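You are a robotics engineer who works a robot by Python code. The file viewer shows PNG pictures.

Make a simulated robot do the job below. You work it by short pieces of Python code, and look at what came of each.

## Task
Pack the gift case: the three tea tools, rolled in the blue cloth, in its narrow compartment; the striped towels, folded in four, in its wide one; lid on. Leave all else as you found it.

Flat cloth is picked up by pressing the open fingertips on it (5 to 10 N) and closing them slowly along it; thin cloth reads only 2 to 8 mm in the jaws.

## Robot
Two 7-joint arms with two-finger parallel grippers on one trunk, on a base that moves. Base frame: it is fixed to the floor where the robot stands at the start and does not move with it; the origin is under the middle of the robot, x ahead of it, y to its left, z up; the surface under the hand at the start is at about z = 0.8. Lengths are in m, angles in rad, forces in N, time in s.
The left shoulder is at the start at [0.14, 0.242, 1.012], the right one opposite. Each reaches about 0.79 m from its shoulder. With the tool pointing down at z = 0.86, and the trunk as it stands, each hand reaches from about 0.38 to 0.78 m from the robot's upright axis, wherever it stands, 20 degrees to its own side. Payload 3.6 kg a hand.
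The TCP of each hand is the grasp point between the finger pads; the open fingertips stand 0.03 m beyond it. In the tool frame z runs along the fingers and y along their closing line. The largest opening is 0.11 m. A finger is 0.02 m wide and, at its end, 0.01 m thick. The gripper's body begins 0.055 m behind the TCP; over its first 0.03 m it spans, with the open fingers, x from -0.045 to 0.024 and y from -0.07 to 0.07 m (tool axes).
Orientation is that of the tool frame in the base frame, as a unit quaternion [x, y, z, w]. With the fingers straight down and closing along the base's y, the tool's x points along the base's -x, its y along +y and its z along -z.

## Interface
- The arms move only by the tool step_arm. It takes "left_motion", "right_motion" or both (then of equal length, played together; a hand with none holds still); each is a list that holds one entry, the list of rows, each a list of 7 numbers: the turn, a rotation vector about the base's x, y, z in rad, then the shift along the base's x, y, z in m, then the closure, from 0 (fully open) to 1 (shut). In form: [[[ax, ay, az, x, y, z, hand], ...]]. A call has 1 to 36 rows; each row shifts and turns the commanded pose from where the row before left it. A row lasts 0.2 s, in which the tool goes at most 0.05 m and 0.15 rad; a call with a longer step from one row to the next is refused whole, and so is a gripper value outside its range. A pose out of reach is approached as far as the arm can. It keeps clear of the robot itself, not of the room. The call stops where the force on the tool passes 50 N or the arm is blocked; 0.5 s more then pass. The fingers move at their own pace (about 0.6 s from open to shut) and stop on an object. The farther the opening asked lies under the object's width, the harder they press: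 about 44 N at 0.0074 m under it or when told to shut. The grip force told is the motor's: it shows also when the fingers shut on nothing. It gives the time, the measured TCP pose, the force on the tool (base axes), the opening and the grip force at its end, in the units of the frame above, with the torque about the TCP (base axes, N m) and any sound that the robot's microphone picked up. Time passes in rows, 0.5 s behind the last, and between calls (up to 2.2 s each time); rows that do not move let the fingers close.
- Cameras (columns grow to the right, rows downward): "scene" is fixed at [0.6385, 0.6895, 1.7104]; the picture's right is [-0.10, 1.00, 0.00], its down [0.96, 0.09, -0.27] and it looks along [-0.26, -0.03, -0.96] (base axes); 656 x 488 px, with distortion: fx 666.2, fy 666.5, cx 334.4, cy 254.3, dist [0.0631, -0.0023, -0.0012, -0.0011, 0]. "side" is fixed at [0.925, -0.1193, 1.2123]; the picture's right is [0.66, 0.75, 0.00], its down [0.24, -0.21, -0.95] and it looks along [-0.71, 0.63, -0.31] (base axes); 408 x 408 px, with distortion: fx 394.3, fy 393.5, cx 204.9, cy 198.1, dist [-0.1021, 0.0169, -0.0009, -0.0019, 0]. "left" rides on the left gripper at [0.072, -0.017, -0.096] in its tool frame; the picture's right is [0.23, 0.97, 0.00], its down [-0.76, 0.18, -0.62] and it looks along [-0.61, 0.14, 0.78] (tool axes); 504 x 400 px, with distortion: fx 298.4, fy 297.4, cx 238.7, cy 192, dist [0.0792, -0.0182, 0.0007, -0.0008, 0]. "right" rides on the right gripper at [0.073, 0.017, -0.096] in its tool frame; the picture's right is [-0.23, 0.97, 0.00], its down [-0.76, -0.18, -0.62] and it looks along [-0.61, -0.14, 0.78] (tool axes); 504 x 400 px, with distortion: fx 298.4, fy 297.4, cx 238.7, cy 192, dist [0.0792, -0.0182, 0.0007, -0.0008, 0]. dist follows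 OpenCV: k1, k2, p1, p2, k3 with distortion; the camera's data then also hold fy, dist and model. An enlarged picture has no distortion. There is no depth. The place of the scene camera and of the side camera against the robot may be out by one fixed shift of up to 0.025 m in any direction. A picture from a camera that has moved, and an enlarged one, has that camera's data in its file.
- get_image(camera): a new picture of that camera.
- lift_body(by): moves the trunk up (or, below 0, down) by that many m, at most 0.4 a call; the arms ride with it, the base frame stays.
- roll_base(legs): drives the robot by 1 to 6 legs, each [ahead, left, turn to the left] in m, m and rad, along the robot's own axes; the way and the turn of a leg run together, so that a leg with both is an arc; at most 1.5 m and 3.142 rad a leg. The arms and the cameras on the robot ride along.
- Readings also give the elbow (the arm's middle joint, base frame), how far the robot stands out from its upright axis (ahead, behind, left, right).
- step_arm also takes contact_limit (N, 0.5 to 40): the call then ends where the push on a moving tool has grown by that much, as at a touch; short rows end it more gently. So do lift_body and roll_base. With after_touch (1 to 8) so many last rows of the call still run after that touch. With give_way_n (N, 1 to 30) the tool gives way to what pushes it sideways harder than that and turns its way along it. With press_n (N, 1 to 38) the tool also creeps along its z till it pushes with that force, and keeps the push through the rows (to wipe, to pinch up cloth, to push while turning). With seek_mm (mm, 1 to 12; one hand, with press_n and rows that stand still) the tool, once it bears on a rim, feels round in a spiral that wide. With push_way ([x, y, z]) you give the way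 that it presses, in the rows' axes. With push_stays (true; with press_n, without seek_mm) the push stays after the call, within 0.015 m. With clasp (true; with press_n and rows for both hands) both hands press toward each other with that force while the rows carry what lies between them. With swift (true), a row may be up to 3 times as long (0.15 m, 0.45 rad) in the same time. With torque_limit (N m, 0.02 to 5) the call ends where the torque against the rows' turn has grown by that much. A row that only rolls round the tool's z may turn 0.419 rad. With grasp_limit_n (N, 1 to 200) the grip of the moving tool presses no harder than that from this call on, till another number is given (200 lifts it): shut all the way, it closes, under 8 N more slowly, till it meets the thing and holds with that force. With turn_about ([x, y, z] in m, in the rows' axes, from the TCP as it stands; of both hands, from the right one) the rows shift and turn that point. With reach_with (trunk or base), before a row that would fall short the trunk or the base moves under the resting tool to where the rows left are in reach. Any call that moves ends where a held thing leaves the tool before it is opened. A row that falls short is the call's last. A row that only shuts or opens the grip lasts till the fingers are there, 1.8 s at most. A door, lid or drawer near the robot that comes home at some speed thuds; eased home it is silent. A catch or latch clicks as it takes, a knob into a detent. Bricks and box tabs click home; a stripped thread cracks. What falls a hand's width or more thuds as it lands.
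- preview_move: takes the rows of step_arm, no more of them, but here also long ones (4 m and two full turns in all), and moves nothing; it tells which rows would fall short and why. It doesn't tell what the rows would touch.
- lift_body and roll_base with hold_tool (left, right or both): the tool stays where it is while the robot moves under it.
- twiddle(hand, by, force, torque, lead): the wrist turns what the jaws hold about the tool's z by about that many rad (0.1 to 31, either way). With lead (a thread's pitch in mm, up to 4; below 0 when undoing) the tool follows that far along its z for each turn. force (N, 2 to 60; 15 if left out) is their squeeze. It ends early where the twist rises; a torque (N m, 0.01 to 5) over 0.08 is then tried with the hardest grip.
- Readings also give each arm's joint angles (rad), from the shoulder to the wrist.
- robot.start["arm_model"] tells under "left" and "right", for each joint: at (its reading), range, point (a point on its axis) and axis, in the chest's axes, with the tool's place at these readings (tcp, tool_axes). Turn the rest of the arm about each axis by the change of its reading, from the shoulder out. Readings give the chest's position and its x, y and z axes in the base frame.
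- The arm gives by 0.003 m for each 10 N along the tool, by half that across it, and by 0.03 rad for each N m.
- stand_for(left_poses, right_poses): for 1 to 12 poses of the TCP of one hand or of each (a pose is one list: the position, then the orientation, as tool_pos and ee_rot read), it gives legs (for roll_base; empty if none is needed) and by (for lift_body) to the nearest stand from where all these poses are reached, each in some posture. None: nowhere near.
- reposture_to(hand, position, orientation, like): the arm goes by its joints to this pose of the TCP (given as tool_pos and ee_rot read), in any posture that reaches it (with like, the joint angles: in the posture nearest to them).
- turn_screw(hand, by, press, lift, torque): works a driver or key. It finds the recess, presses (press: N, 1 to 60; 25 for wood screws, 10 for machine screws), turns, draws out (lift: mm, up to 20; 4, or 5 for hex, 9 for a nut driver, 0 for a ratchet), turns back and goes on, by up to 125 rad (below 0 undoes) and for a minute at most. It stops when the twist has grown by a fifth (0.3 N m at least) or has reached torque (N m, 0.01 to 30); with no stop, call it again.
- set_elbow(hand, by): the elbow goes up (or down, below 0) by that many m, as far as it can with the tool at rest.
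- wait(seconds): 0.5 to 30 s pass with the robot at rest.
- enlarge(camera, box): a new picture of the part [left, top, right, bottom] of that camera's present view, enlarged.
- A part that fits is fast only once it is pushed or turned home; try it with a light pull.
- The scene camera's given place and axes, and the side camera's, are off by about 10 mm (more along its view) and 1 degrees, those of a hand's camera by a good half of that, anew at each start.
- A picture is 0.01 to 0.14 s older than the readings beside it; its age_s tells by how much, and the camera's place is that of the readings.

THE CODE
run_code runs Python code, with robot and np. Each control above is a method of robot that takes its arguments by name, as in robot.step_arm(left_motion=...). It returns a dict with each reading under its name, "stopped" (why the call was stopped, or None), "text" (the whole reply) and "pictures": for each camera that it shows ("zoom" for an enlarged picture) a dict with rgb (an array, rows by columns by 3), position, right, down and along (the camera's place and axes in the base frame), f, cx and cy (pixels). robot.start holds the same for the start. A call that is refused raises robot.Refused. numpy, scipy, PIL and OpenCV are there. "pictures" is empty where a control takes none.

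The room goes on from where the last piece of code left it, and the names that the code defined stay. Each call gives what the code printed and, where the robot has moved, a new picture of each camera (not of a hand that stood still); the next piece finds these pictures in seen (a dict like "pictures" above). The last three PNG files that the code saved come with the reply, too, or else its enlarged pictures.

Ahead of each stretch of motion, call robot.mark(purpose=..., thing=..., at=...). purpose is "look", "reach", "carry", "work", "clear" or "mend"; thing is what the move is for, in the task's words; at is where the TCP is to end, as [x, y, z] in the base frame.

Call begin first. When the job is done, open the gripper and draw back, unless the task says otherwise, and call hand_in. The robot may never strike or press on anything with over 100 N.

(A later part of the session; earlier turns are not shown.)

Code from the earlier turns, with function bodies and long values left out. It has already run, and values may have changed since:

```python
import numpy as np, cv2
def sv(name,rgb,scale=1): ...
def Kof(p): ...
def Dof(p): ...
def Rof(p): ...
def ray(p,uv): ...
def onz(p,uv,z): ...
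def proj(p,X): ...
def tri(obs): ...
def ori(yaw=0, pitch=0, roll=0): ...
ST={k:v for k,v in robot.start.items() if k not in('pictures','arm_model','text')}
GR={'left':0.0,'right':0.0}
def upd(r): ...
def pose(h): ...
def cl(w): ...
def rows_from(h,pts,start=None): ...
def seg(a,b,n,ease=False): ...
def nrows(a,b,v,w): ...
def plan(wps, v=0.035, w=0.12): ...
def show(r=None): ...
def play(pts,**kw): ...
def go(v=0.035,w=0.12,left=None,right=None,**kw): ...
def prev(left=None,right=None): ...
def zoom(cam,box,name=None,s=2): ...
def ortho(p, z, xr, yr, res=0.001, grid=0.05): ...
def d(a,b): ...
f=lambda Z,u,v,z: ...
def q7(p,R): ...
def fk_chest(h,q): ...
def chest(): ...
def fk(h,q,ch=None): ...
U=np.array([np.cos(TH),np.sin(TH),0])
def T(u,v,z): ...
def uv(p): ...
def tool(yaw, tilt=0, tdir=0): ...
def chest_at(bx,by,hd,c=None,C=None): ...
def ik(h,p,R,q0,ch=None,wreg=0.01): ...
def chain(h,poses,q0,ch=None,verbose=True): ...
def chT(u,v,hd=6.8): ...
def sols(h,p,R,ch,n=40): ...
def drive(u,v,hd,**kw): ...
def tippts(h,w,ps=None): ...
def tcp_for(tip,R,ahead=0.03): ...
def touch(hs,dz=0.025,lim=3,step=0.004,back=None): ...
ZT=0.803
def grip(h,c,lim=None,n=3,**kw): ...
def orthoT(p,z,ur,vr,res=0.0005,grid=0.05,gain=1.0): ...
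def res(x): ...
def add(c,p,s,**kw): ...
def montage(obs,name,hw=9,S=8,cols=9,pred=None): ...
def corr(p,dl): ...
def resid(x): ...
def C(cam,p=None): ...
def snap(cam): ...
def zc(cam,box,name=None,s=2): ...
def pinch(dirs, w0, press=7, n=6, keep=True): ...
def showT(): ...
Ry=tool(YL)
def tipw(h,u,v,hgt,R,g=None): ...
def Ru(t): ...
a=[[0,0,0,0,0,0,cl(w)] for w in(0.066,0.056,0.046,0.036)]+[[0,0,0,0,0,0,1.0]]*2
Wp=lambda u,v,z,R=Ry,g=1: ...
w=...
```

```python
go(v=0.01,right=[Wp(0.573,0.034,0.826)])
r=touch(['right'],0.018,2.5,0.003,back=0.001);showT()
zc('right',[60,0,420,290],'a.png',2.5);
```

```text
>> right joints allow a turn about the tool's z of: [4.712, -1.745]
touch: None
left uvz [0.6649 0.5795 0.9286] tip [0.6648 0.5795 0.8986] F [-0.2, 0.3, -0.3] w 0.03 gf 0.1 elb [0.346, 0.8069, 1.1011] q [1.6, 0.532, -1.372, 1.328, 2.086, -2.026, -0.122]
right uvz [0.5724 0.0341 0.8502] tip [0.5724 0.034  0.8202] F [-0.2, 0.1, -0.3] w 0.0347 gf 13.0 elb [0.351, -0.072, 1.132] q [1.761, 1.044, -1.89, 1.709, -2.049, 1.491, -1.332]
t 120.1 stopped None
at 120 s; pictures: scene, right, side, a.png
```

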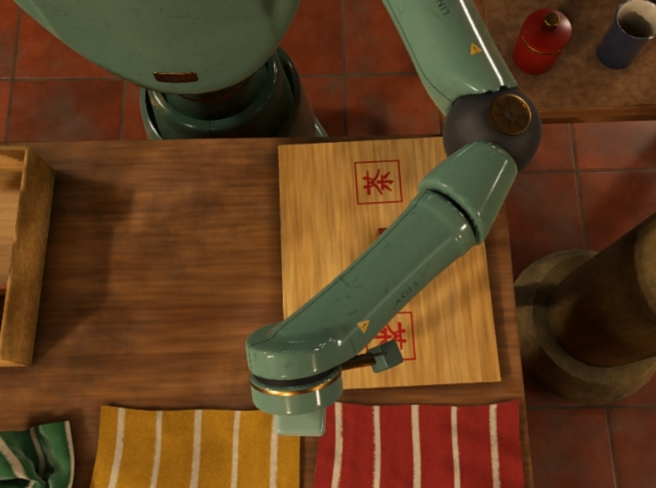

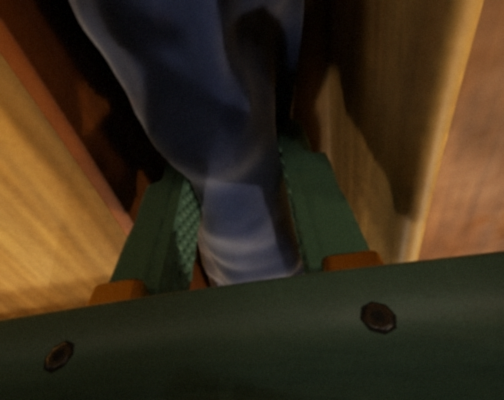

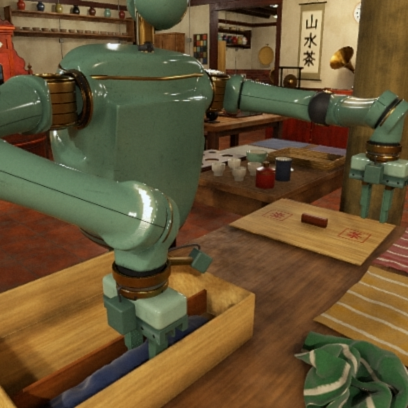

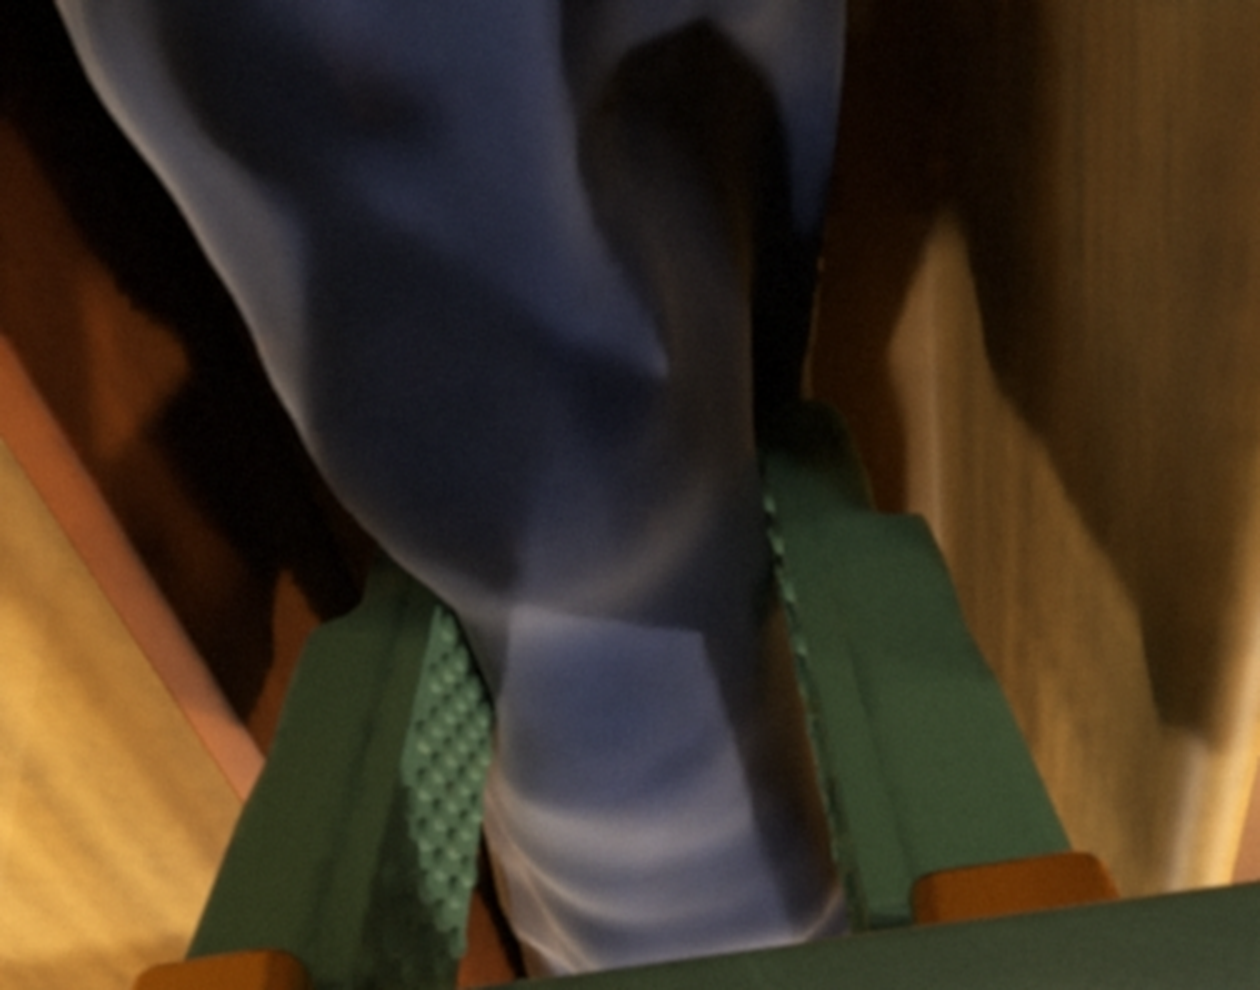

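```python
robot.mark(purpose='clear',thing='the roll of tea tools',at=T(0.575,0.06,0.95).tolist())
grip('right',cl(0.046),n=1)
go(v=[0.015,0.03],right=[Wp(0.5725,0.034,0.865,g=None),Wp(0.58,0.05,0.925,g=None)])
robot.mark(purpose='reach',thing='the yellow striped towel',at=T(0.70,0.35,0.835).tolist())
go(v=0.035,right=[Wp(0.61,0.17,0.965,g=cl(0.05))]);showT()
zc('side',[0,200,270,408],'a.png',2.5);zc('right',[60,0,420,290],'b.png',2.5);
```

```text
right w 0.046 gf 0.1 F [-0.1, 0.1, -0.1]
>> right joints allow a turn about the tool's z of: [4.887, -1.571]
>> right joints allow a turn about the tool's z of: [4.712, -1.745]
left uvz [0.6649 0.5795 0.9286] tip [0.6648 0.5795 0.8986] F [0.0, 0.1, -0.3] w 0.03 gf 0.1 elb [0.346, 0.8069, 1.1011] q [1.6, 0.532, -1.372, 1.328, 2.086, -2.026, -0.12]
right uvz [0.6101 0.1701 0.9944] tip [0.6101 0.1702 0.9644] F [-0.3, 0.2, -0.2] w 0.0488 gf 0.1 elb [0.4099, 0.0099, 1.194] q [1.993, 0.712, -1.763, 1.634, -1.974, 1.838, -1.25]
t 123.6 stopped None
at 124 s; pictures: scene, right, side, a.png, b.png
```

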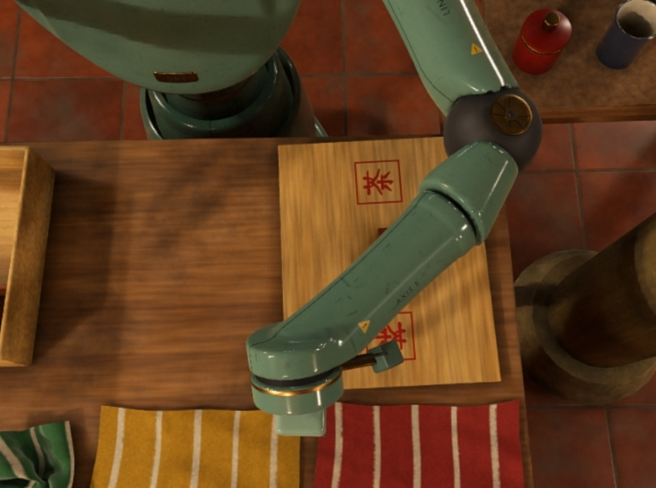

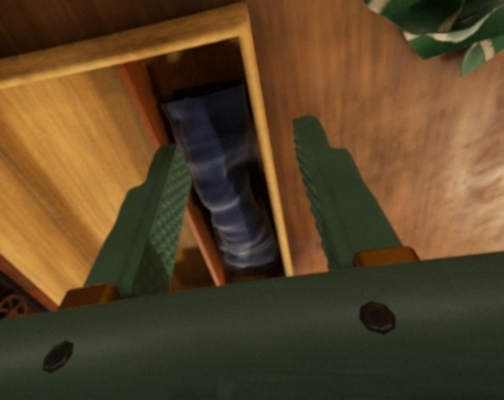

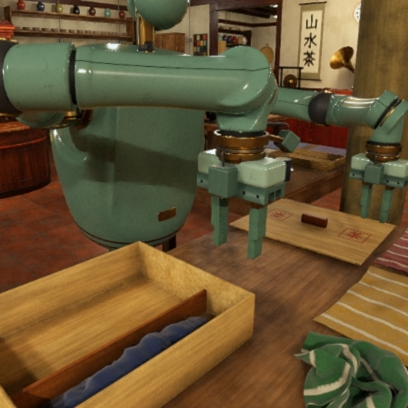

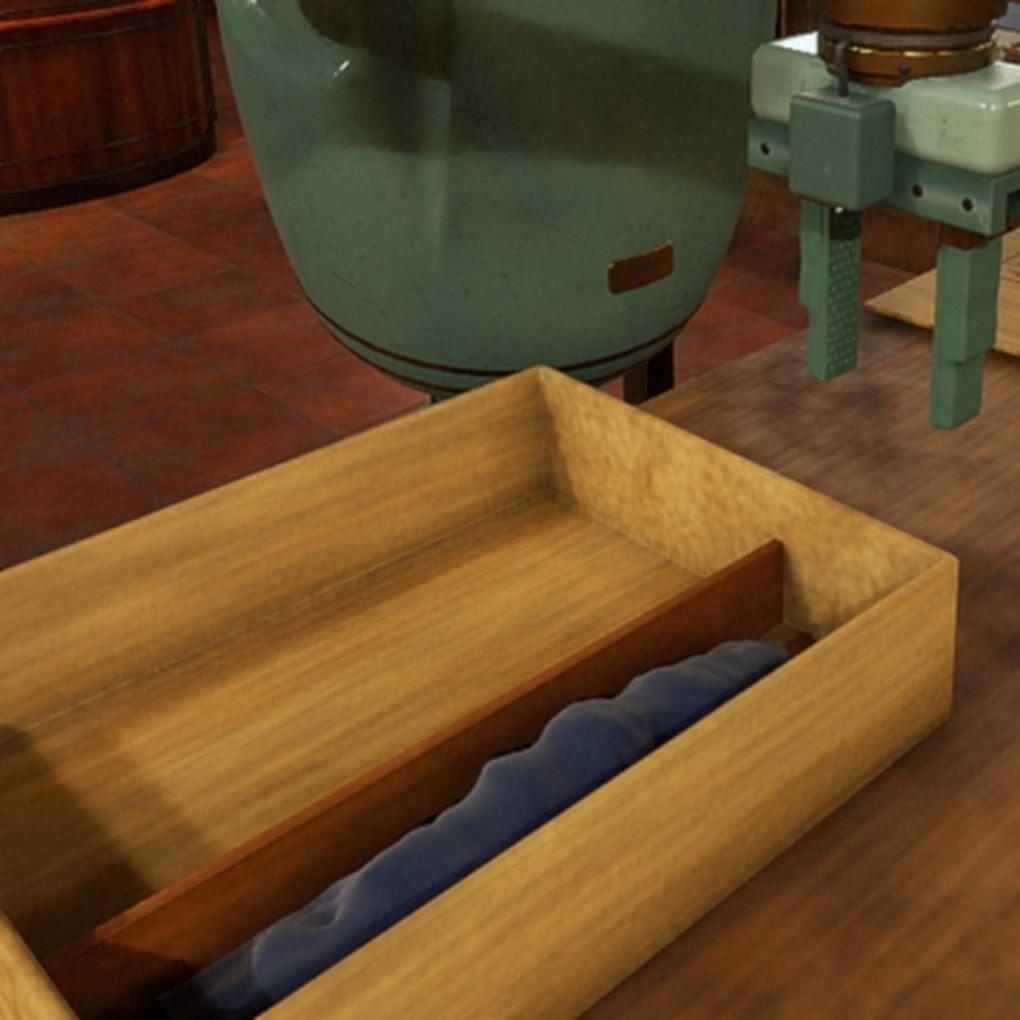

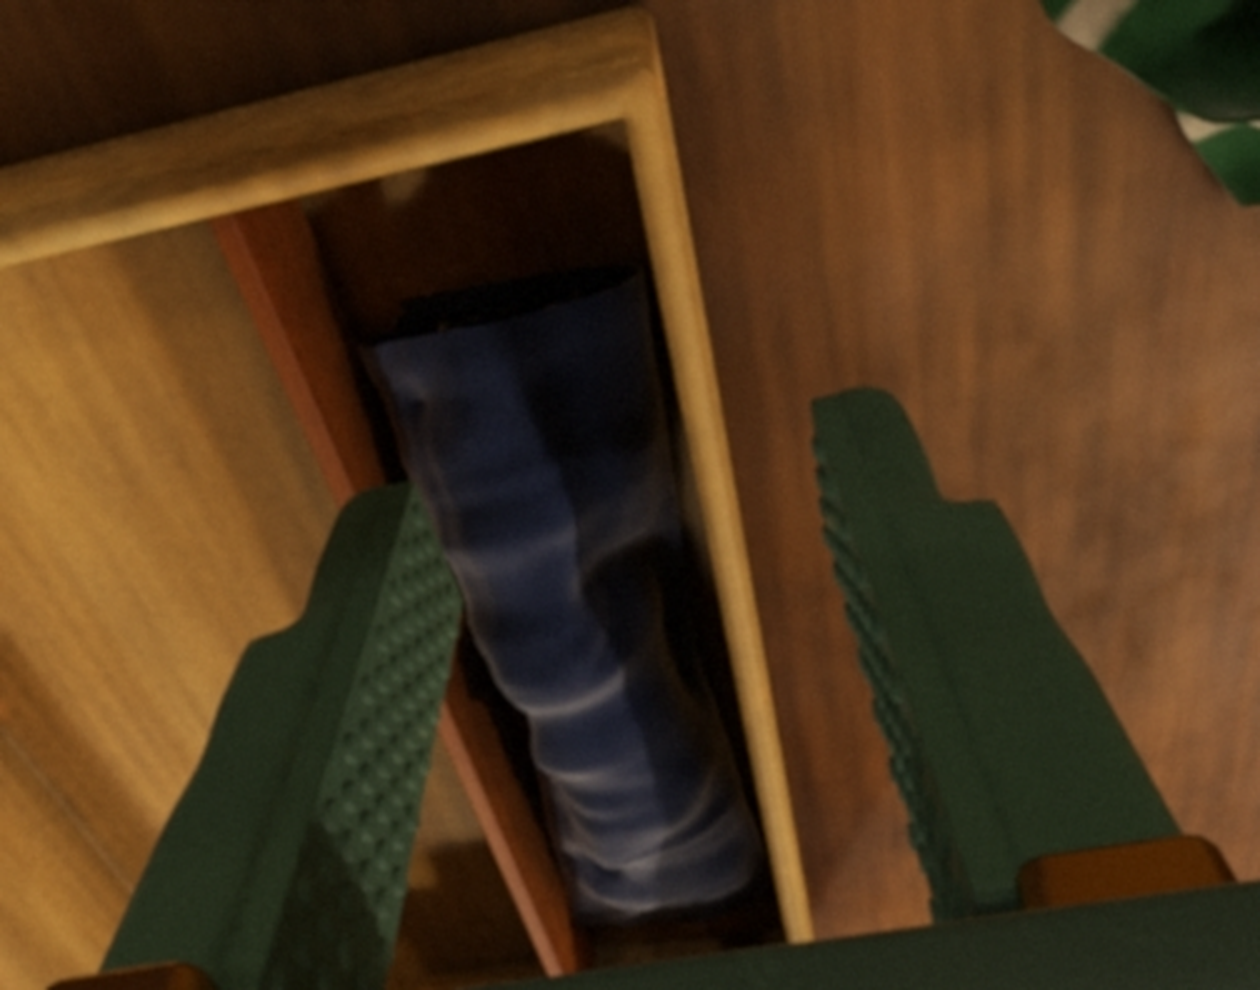

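```python
def gam(rgb,g=2.0): return np.clip((np.asarray(rgb)/255.)**(1/g)*255,0,255).astype(np.uint8)
z=zc('right',[150,50,260,140]);sv('a.png',gam(z['rgb'],2.4),2.5)
sv('b.png',orthoT(snap('right'),0.83,(0.45,0.7),(-0.18,0.25),0.0004,0.02,1.8))
```

```text
at 124 s; pictures: a.png, b.png
```

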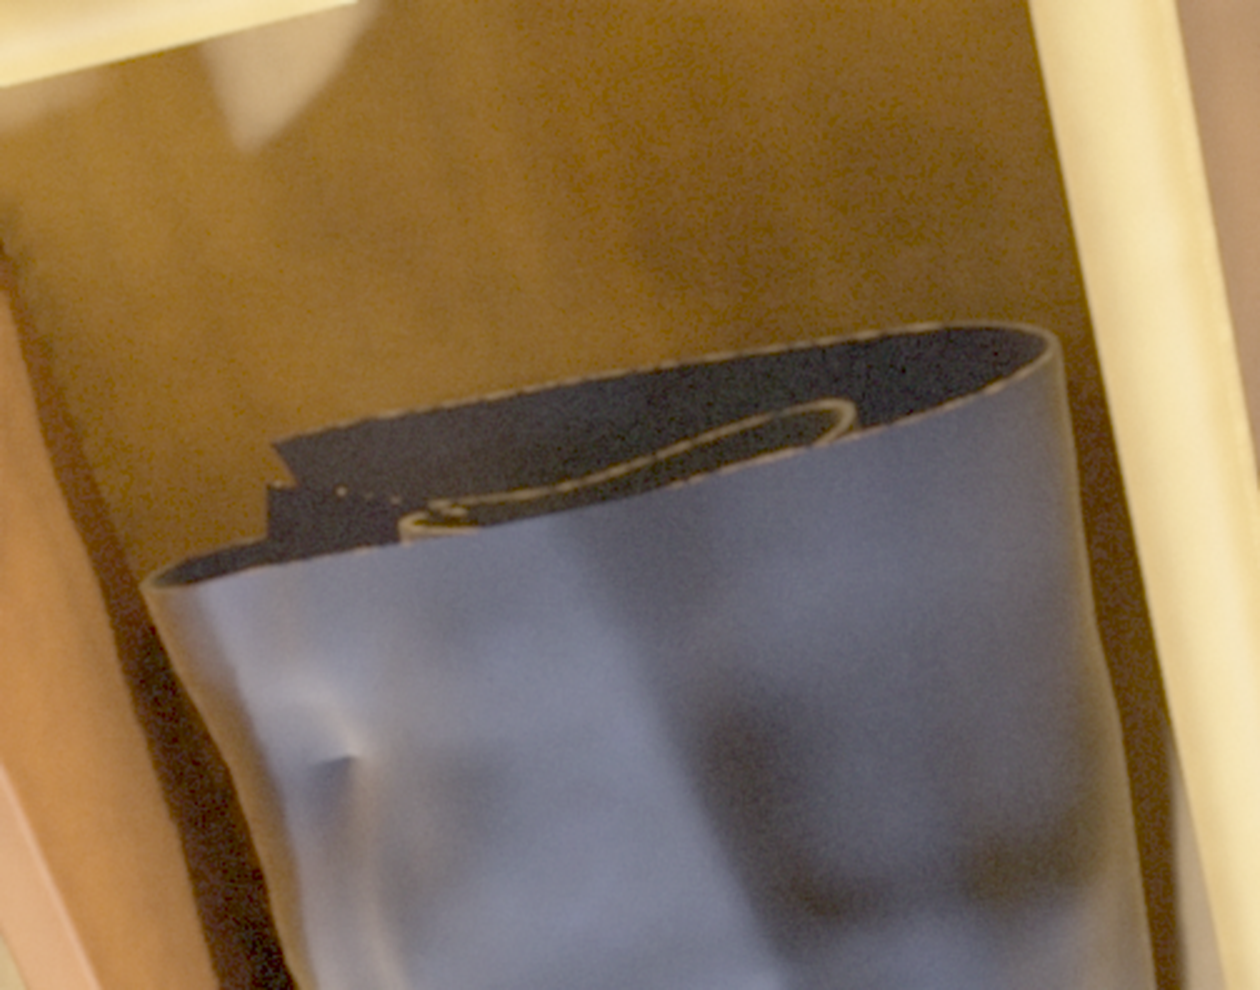

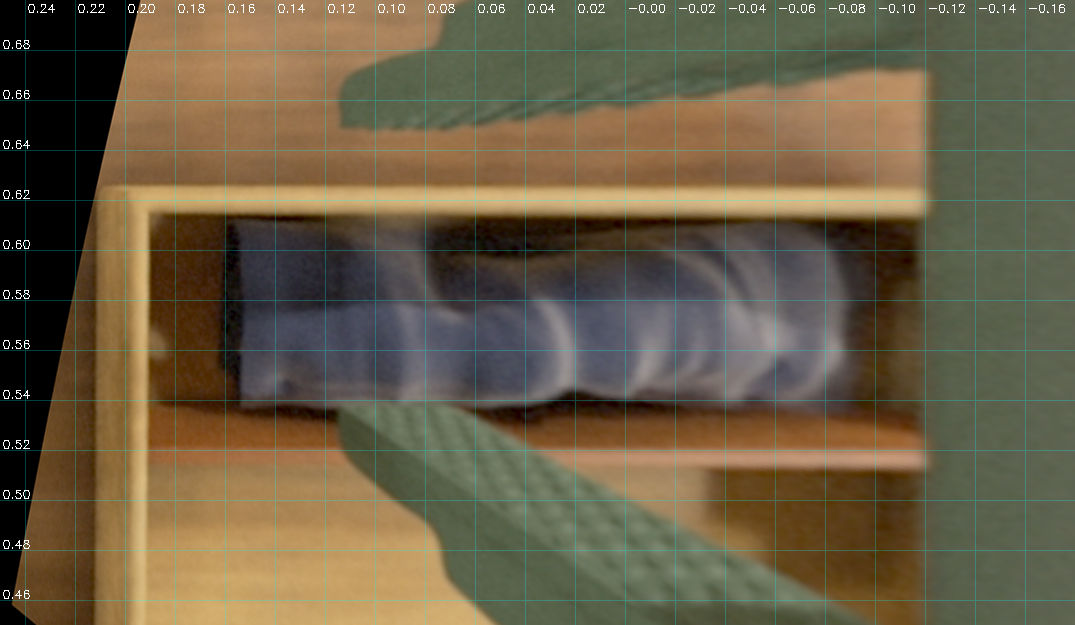

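```python
z=zc('scene',[85,385,330,450]);sv('a.png',orthoT(z,ZT+.002,(0.64,0.76),(0.27,0.62),0.0003,0.02))
robot.mark(purpose='reach',thing='the yellow striped towel',at=T(0.697,0.327,0.834).tolist())
W0=0.028
go(v=[0.035,0.025],left=[tipw('left',0.685,0.56,0.065,Ry,cl(W0)),tipw('left',0.697,0.545,0.02,Ry,cl(W0))],right=[tipw('right',0.675,0.31,0.085,Ry,cl(W0)),tipw('right',0.697,0.327,0.02,Ry,cl(W0))],grasp_limit_n=200);showT()
sv('b.png',np.hstack([orthoT(snap('left'),ZT+.002,(0.64,0.78),(0.46,0.62),0.0003,0.01),orthoT(snap('right'),ZT+.002,(0.64,0.78),(0.26,0.42),0.0003,0.01)]))
```

```text
>> left joints allow a turn about the tool's z of: [2.618, -3.491] | right joints allow a turn about the tool's z of: [4.538, -1.745]
left uvz [0.6971 0.545  0.848 ] tip [0.6971 0.5451 0.818 ] F [-0.2, 0.5, -0.4] w 0.03 gf 0.1 elb [0.367, 0.7472, 1.0599] q [1.471, 0.323, -1.353, 1.005, 1.861, -1.855, -0.325]
right uvz [0.6967 0.3266 0.8538] tip [0.6968 0.3264 0.8238] F [0.1, 0.4, 0.0] w 0.0281 gf 0.1 elb [0.4481, 0.2101, 1.1041] q [1.663, 0.052, -1.773, 0.805, -1.986, 1.616, -1.297]
t 125.7 stopped None
at 126 s; pictures: scene, right, left, side, a.png, b.png
```

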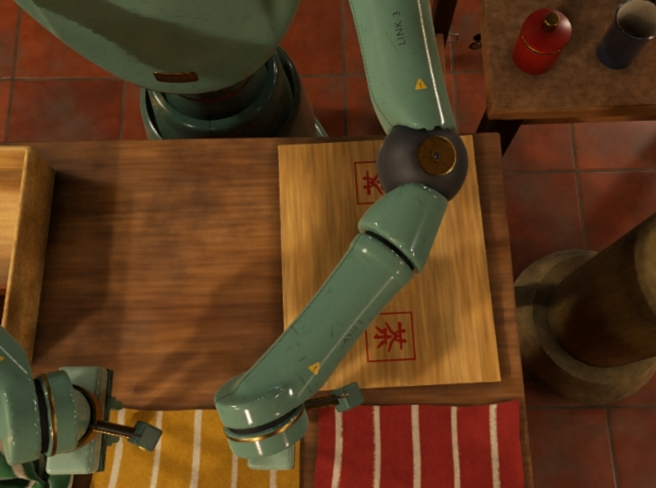

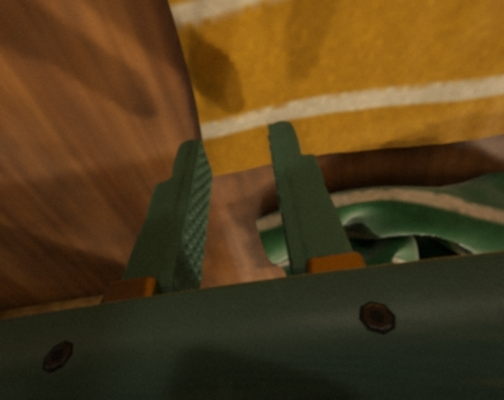

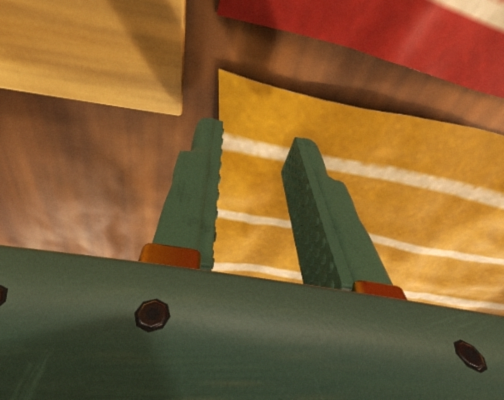

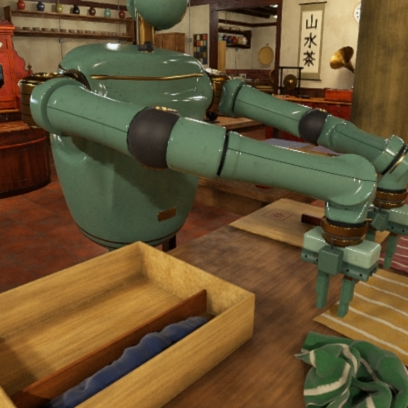

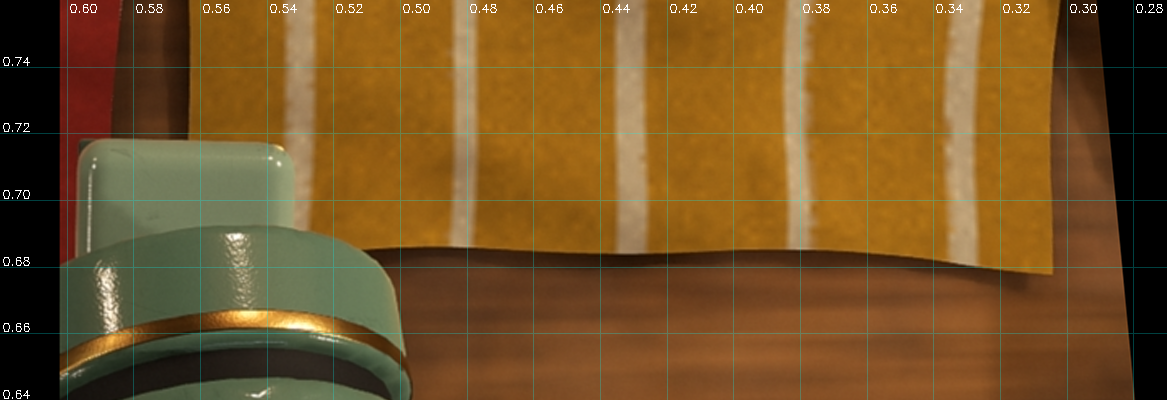

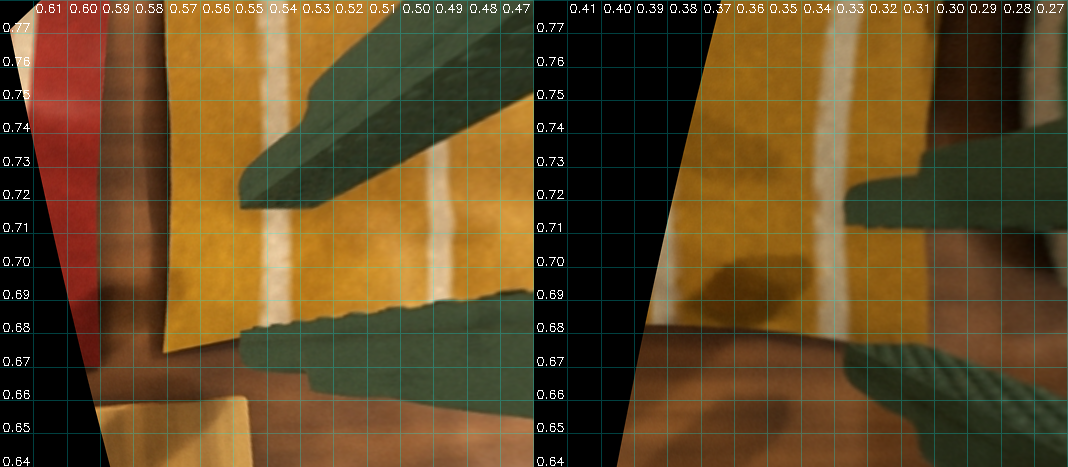

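```python
ZH={'left':0.7978,'right':0.8037}
def down2(hs,n=5,lim=2.5):
    r=upd(robot.step_arm(**{h+'_motion':[[[0,0,0,0,0,-0.002,GR[h]]]*n] for h in hs},contact_limit=lim));print('touch' if r['stopped'] else 'no touch');return r
go(v=0.012,left=[tipw('left',0.697,0.545,0.005,Ry)],right=[tipw('right',0.695,0.327,0.005,Ry)])
down2(['left','right'])
robot.mark(purpose='work',thing='the yellow striped towel',at=T(0.709,0.545,0.829).tolist())
pinch({'left':U,'right':U},0.029,n=5);showT()
go(v=0.015,left=[tipw('left',0.70,0.545,0.035,Ry,1)],right=[tipw('right',0.698,0.327,0.035,Ry,1)]);showT()
zc('left',[130,30,400,270],'a.png',2);zc('right',[110,30,380,270],'b.png',2);
```

```text
>> left joints allow a turn about the tool's z of: [2.618, -3.491] | right joints allow a turn about the tool's z of: [4.538, -1.745]
touch
>> ["left joints allow a turn about the tool's z of: [2.443, -3.491]", "right joints allow a turn about the tool's z of: [4.538, -1.571]"]
left uvz [0.709  0.5446 0.8256] tip [0.709  0.5445 0.7956] F [-1.6, -1.1, 6.1] w 0.0016 gf 44.1 elb [0.3711, 0.727, 1.0501] q [1.442, 0.255, -1.333, 0.852, 1.796, -1.784, -0.435]
right uvz [0.7068 0.3287 0.8344] tip [0.7069 0.3288 0.8044] F [-1.8, 0.7, 7.8] w 0.007 gf 14.0 elb [0.44, 0.2359, 1.0891] q [1.611, -0.035, -1.773, 0.602, -1.963, 1.59, -1.401]
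t 130.1 stopped None
>> left joints allow a turn about the tool's z of: [2.618, -3.491] | right joints allow a turn about the tool's z of: [4.538, -1.571] | stopped in row 3 (right hand): the held thing left the tool; the commanded pose is now the measured one
STOPPED stopped in row 3 (right hand): the held thing left the tool; the commanded pose is now the measured one
left uvz [0.7001 0.546  0.8591] tip [0.7001 0.5459 0.8291] F [-0.5, 0.4, -0.2] w 0.0016 gf 44.1 elb [0.368, 0.7479, 1.063] q [1.482, 0.323, -1.33, 1.004, 1.869, -1.88, -0.323]
right uvz [0.6988 0.325  0.8644] tip [0.6986 0.3251 0.8344] F [-0.3, 0.0, -0.3] w 0.0 gf 33.9 elb [0.4491, 0.2111, 1.1098] q [1.682, 0.049, -1.777, 0.787, -1.965, 1.641, -1.321]
t 131.0 stopped stopped in row 3 (right hand): the held thing left the tool; the commanded pose is now the measured one
at 131 s; pictures: scene, right, left, side, a.png, b.png
```

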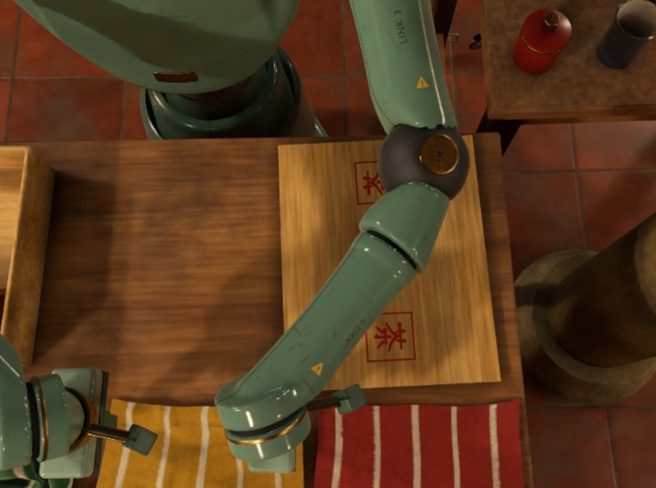

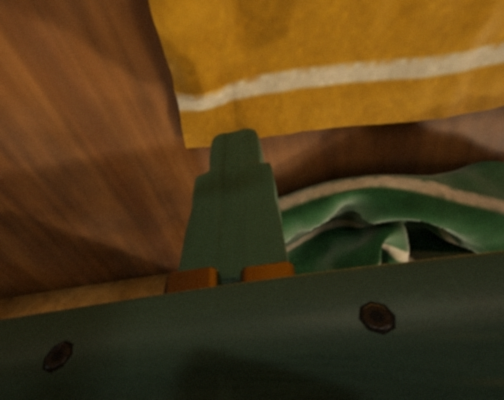

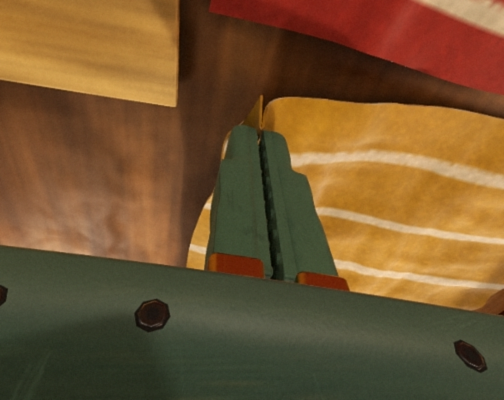

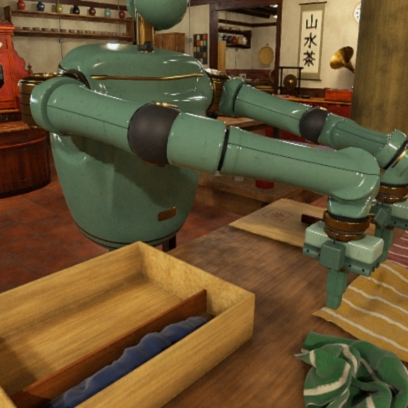

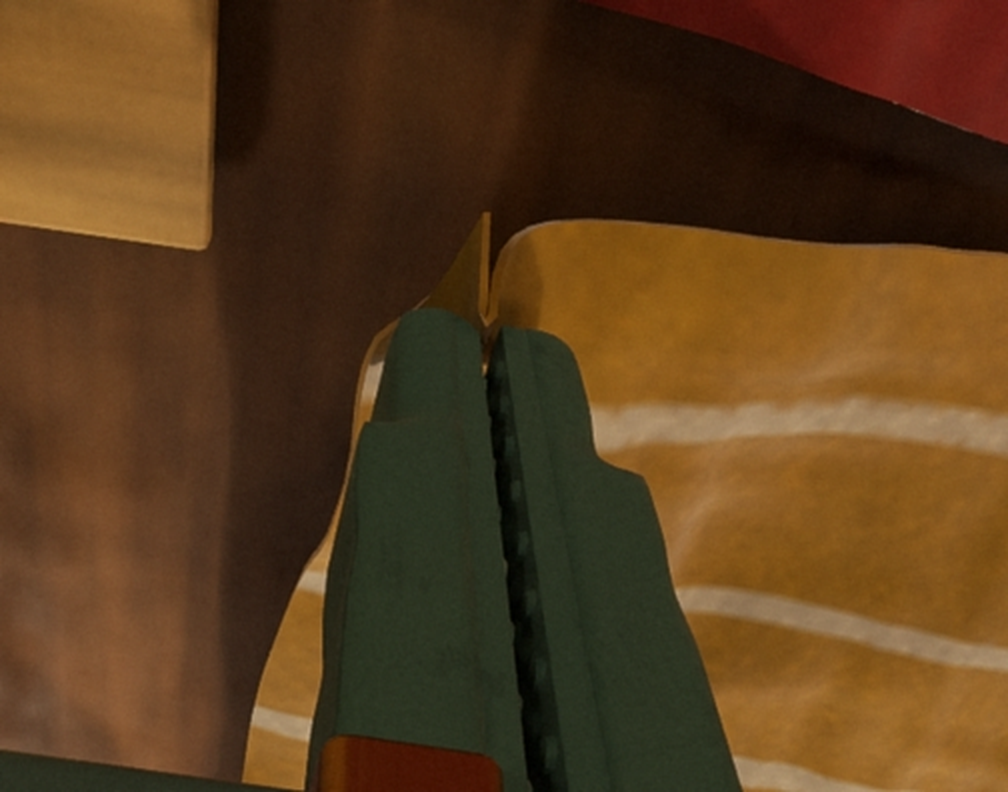

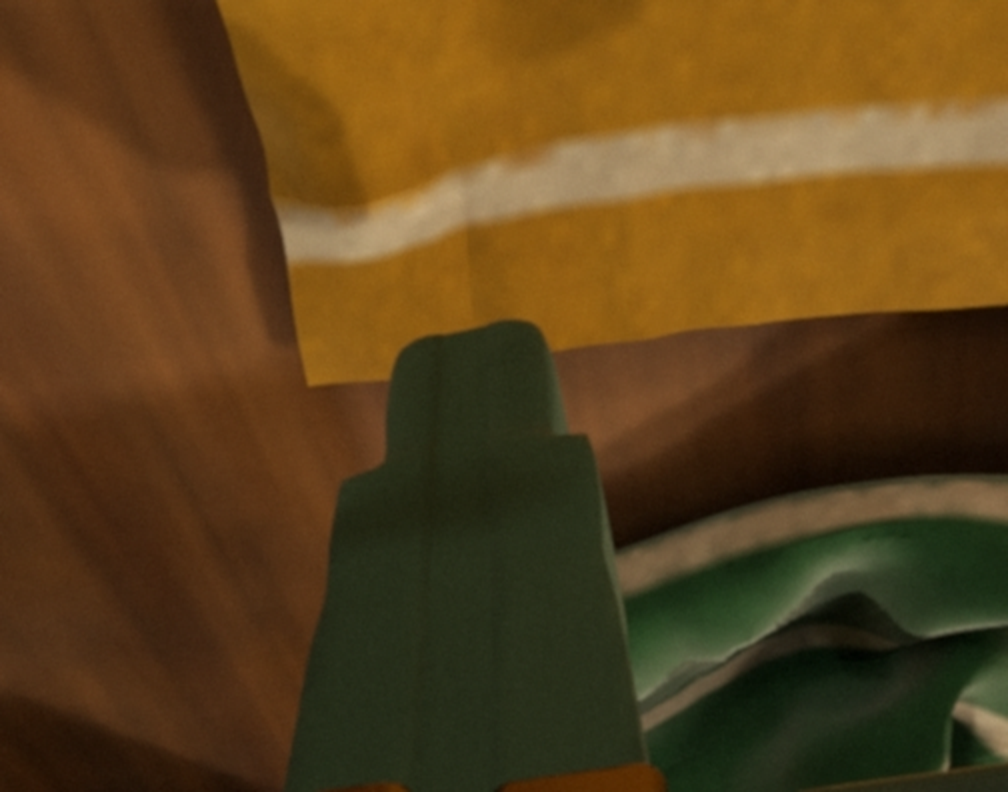

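```python
pr=snap('right');sv('a.png',orthoT(pr,ZT+.002,(0.64,0.78),(0.26,0.42),0.0002,0.01))
print(uv(onz(pr,[(184.5,148),(180,111),(172,75),(163,45)],ZT+0.002)))
```

```text
[[0.6657 0.3165 0.805 ]
 [0.6709 0.3382 0.805 ]
 [0.6736 0.3563 0.805 ]
 [0.6744 0.3694 0.805 ]]
at 131 s; pictures: a.png
```

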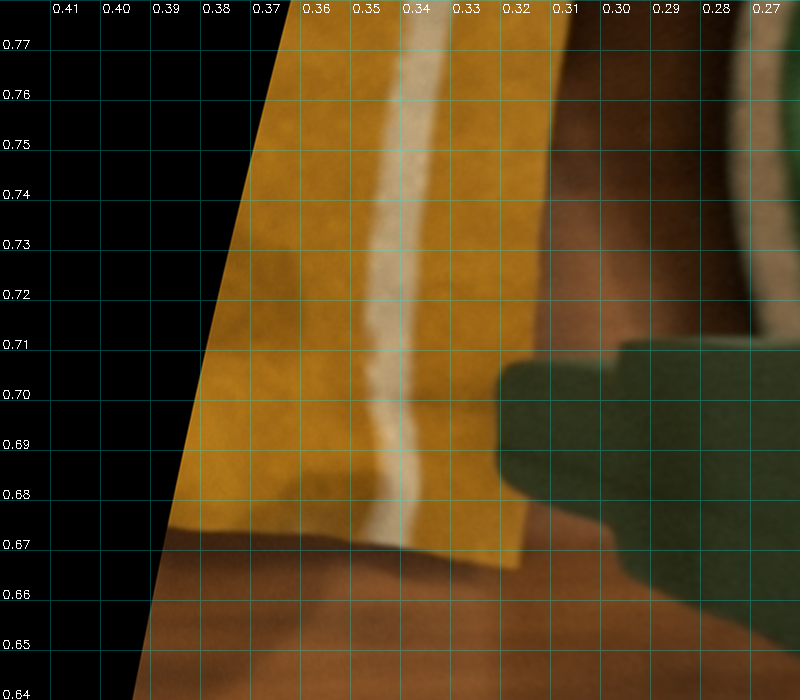

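```python
def pinch(dirs,w0,press=7,n=3,wl=0.013):
    a={}
    for h,dv in dirs.items():
        rows=[[0,0,0,0,0,0,GR[h]]]*3; dv=np.zeros(3) if dv is None else np.array(dv)
        for i in range(1,n+1):
            rows=rows+[[0,0,0,*map(float,dv*(w0-wl)/2/n),cl(w0-(w0-wl)*i/n)]]
        rows=rows+[[0,0,0,*map(float,dv*(wl-0.004)/2),1.0]]+[[0,0,0,0,0,0,1.0]]*3
        a[h+'_motion']=[rows];GR[h]=1.0
    r=upd(robot.step_arm(**a,press_n=press))
    print('pinch',{h:(ST[h+'_grip_width'],ST[h+'_grip_force'],ST[h+'_wrist_force'][2]) for h in dirs},r['stopped'])
    return r
robot.mark(purpose='mend',thing='the yellow striped towel',at=T(0.69,0.338,0.834).tolist())
go(v=0.012,right=[tipw('right',0.692,0.335,0.018,Ry,cl(0.03)),tipw('right',0.690,0.338,0.005,Ry,cl(0.03))],grasp_limit_n=200)
down2(['right']);showT()
pinch({'right':U},0.03);showT()
zc('right',[110,30,380,270],'b.png',2);
```

```text
>> right joints allow a turn about the tool's z of: [4.538, -1.745]
touch
left uvz [0.6999 0.5461 0.859 ] tip [0.6999 0.546  0.829 ] F [-0.2, -0.1, -0.2] w 0.0016 gf 43.8 elb [0.368, 0.7478, 1.063] q [1.482, 0.323, -1.33, 1.004, 1.871, -1.881, -0.321]
right uvz [0.6901 0.3381 0.8348] tip [0.6902 0.3381 0.8048] F [0.3, -0.1, -0.2] w 0.03 gf 0.0 elb [0.4451, 0.2191, 1.0929] q [1.628, 0.024, -1.782, 0.785, -1.983, 1.58, -1.272]
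t 133.7 stopped stopped in row 5 (right hand): the force on the tool changed by as much as was asked; the commanded pose now lies on the row's line, as far along as the tool got
pinch {'right': (0.0027, 6.4, 6.4)} None
left uvz [0.6997 0.546  0.8595] tip [0.6997 0.5458 0.8295] F [-0.1, -1.0, -0.5] w 0.0016 gf 44.3 elb [0.368, 0.7478, 1.063] q [1.482, 0.323, -1.328, 1.004, 1.871, -1.88, -0.323]
right uvz [0.7024 0.3386 0.8342] tip [0.7024 0.3387 0.8042] F [-1.1, 0.4, 6.4] w 0.0027 gf 6.4 elb [0.4401, 0.2399, 1.0901] q [1.614, -0.047, -1.782, 0.62, -1.96, 1.592, -1.374]
t 136.1 stopped None
at 136 s; pictures: scene, right, side, b.png
```

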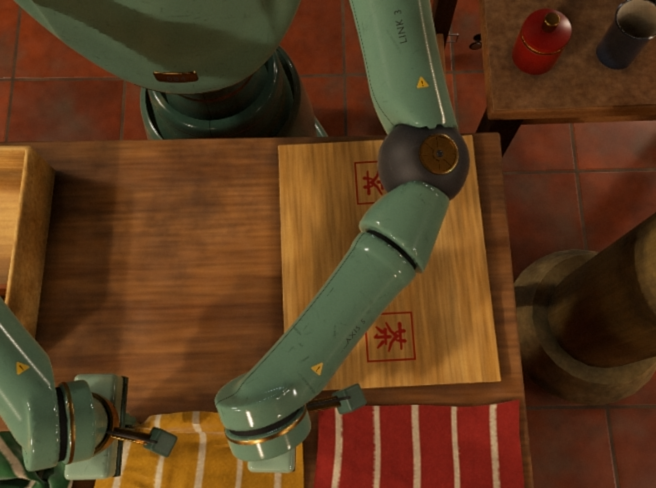

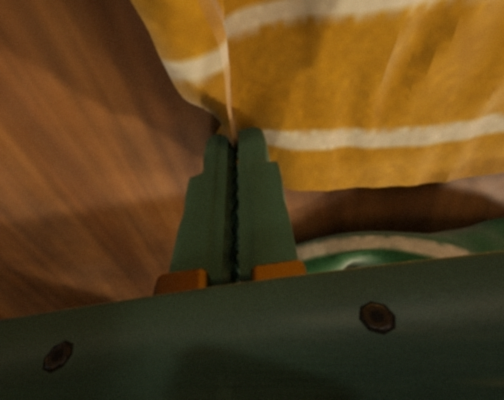

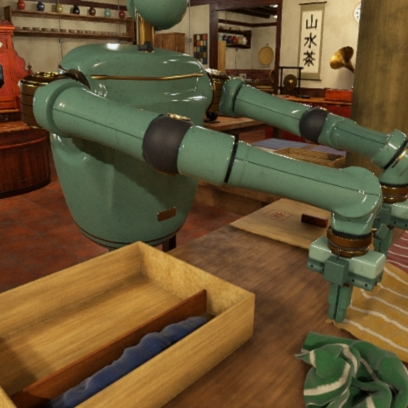

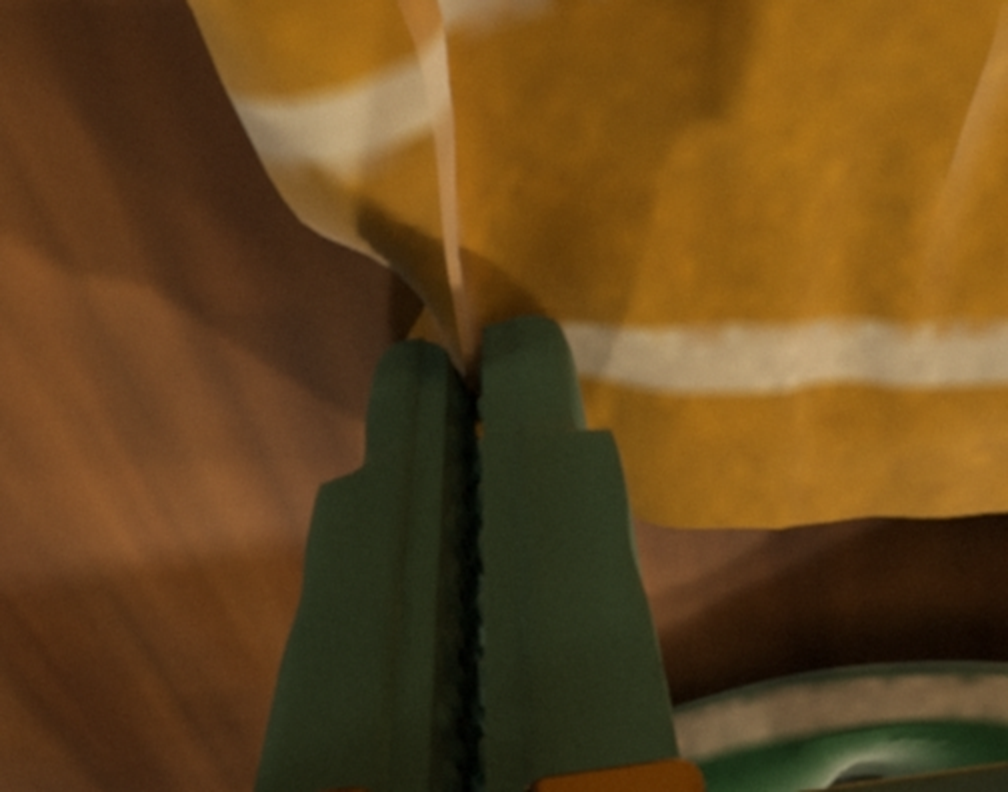

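```python
r=grip('right',1.0,40,1);print(r['text'])
```

```text
right w 0.0027 gf 6.8 F [-1.8, 0.0, 7.1]
time: 136.3
left_tool_pos: [0.6302, 0.625, 0.8594]
left_ee_rot: [0.664, 0.747, -0.001, 0.003]
left_wrist_force: [-0.1, -1.0, -0.5]
left_mean force: [-0.04, -0.97, -0.54]
left_torque: [-0.06, -0.05, 0.01]
left_grip_width: 0.0016
left_grip_force: 44.2
left_joint angles: [1.482, 0.323, -1.328, 1.004, 1.871, -1.88, -0.323]
left_elbow: [0.368, 0.7478, 1.063]
right_tool_pos: [0.6575, 0.4195, 0.8342]
right_ee_rot: [0.663, 0.749, 0.001, -0.001]
right_wrist_force: [-1.8, 0.0, 7.1]
right_mean force: [-1.64, 0.08, 7.38]
right_torque: [0.0, 0.0, -0.02]
right_grip_width: 0.0027
right_grip_force: 6.8
right_joint angles: [1.614, -0.047, -1.782, 0.62, -1.96, 1.592, -1.374]
right_elbow: [0.4401, 0.2399, 1.0901]
right joints allow a turn about the tool's z of: [4.538, -1.571]
trunk travel left (down, up): [-0.257, 0.506]
robot x, y, heading: [0.0265, 0.3904, 0.119]
stands out: [0.69, 0.33, 0.38, 0.3]
chest position: [0.0924, 0.3985, 1.1442]
chest axes: [[0.9751, 0.1168, -0.1883], [-0.1189, 0.9929, 0.0], [0.1869, 0.0224, 0.9821]]
at 136 s; pictures: scene, side
```

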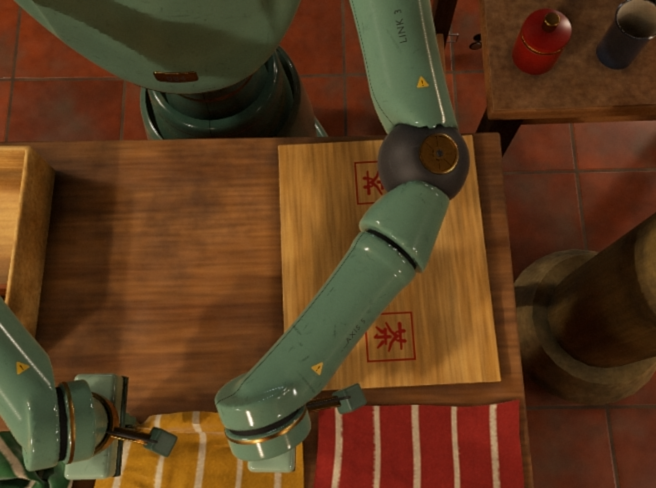

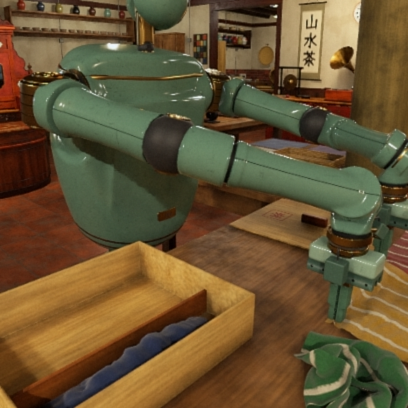

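```python
robot.mark(purpose='work',thing='the yellow striped towel',at=T(0.50,0.372,1.09).tolist())
def both(path,hw=0.108,R=None,g=1,dv=None):
    L=[];Rr=[]
    for q in path:
        u,vc,h=q[:3];t=q[3] if len(q)>3 else 0;gg=q[4] if len(q)>4 else g
        L.append(tipw('left',u,vc+hw,h,Ru(t),gg));Rr.append(tipw('right',u,vc-hw,h,Ru(t),gg))
    return dict(left=L,right=Rr)
r=go(v=0.012,left=[tipw('left',0.695,0.546,0.04,Ry,1)],right=[tipw('right',0.695,0.334,0.04,Ry,1)],grasp_limit_n=200);showT()
if not r['stopped'] and ST['right_grip_width']>0.001:
    r=go(v=0.025,**both([(0.63,0.438,0.13),(0.55,0.432,0.21),(0.505,0.41,0.255),(0.495,0.374,0.262)],0.107));showT()
zc('side',[200,100,400,340],'a.png',2.5);
```

```text
>> left joints allow a turn about the tool's z of: [2.793, -3.665] | right joints allow a turn about the tool's z of: [4.538, -1.745]
left uvz [0.6955 0.5455 0.8675] tip [0.6956 0.5455 0.8375] F [0.4, -2.2, -0.3] w 0.0016 gf 44.0 elb [0.366, 0.7531, 1.0669] q [1.494, 0.342, -1.333, 1.052, 1.894, -1.908, -0.279]
right uvz [0.6953 0.3345 0.8708] tip [0.6953 0.3344 0.8408] F [-0.7, 2.6, -0.2] w 0.0027 gf 7.0 elb [0.449, 0.214, 1.1149] q [1.698, 0.038, -1.784, 0.81, -1.963, 1.644, -1.293]
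t 137.6 stopped None
>> left joints allow a turn about the tool's z of: [4.014, -3.142] | right joints allow a turn about the tool's z of: [4.363, -2.094]
left uvz [0.4945 0.48   1.0901] tip [0.4943 0.4799 1.0601] F [0.2, -7.2, -0.3] w 0.0016 gf 44.1 elb [0.336, 0.8028, 1.2301] q [2.077, 0.525, -1.471, 1.916, 2.651, -2.117, 0.59]
right uvz [0.4947 0.2668 1.0959] tip [0.4947 0.267  1.0659] F [-1.0, 7.4, -0.5] w 0.0027 gf 5.5 elb [0.4078, 0.0398, 1.2509] q [2.183, 0.6, -1.581, 1.948, -1.834, 2.021, -0.88]
t 141.1 stopped None
at 141 s; pictures: scene, right, left, side, a.png
```

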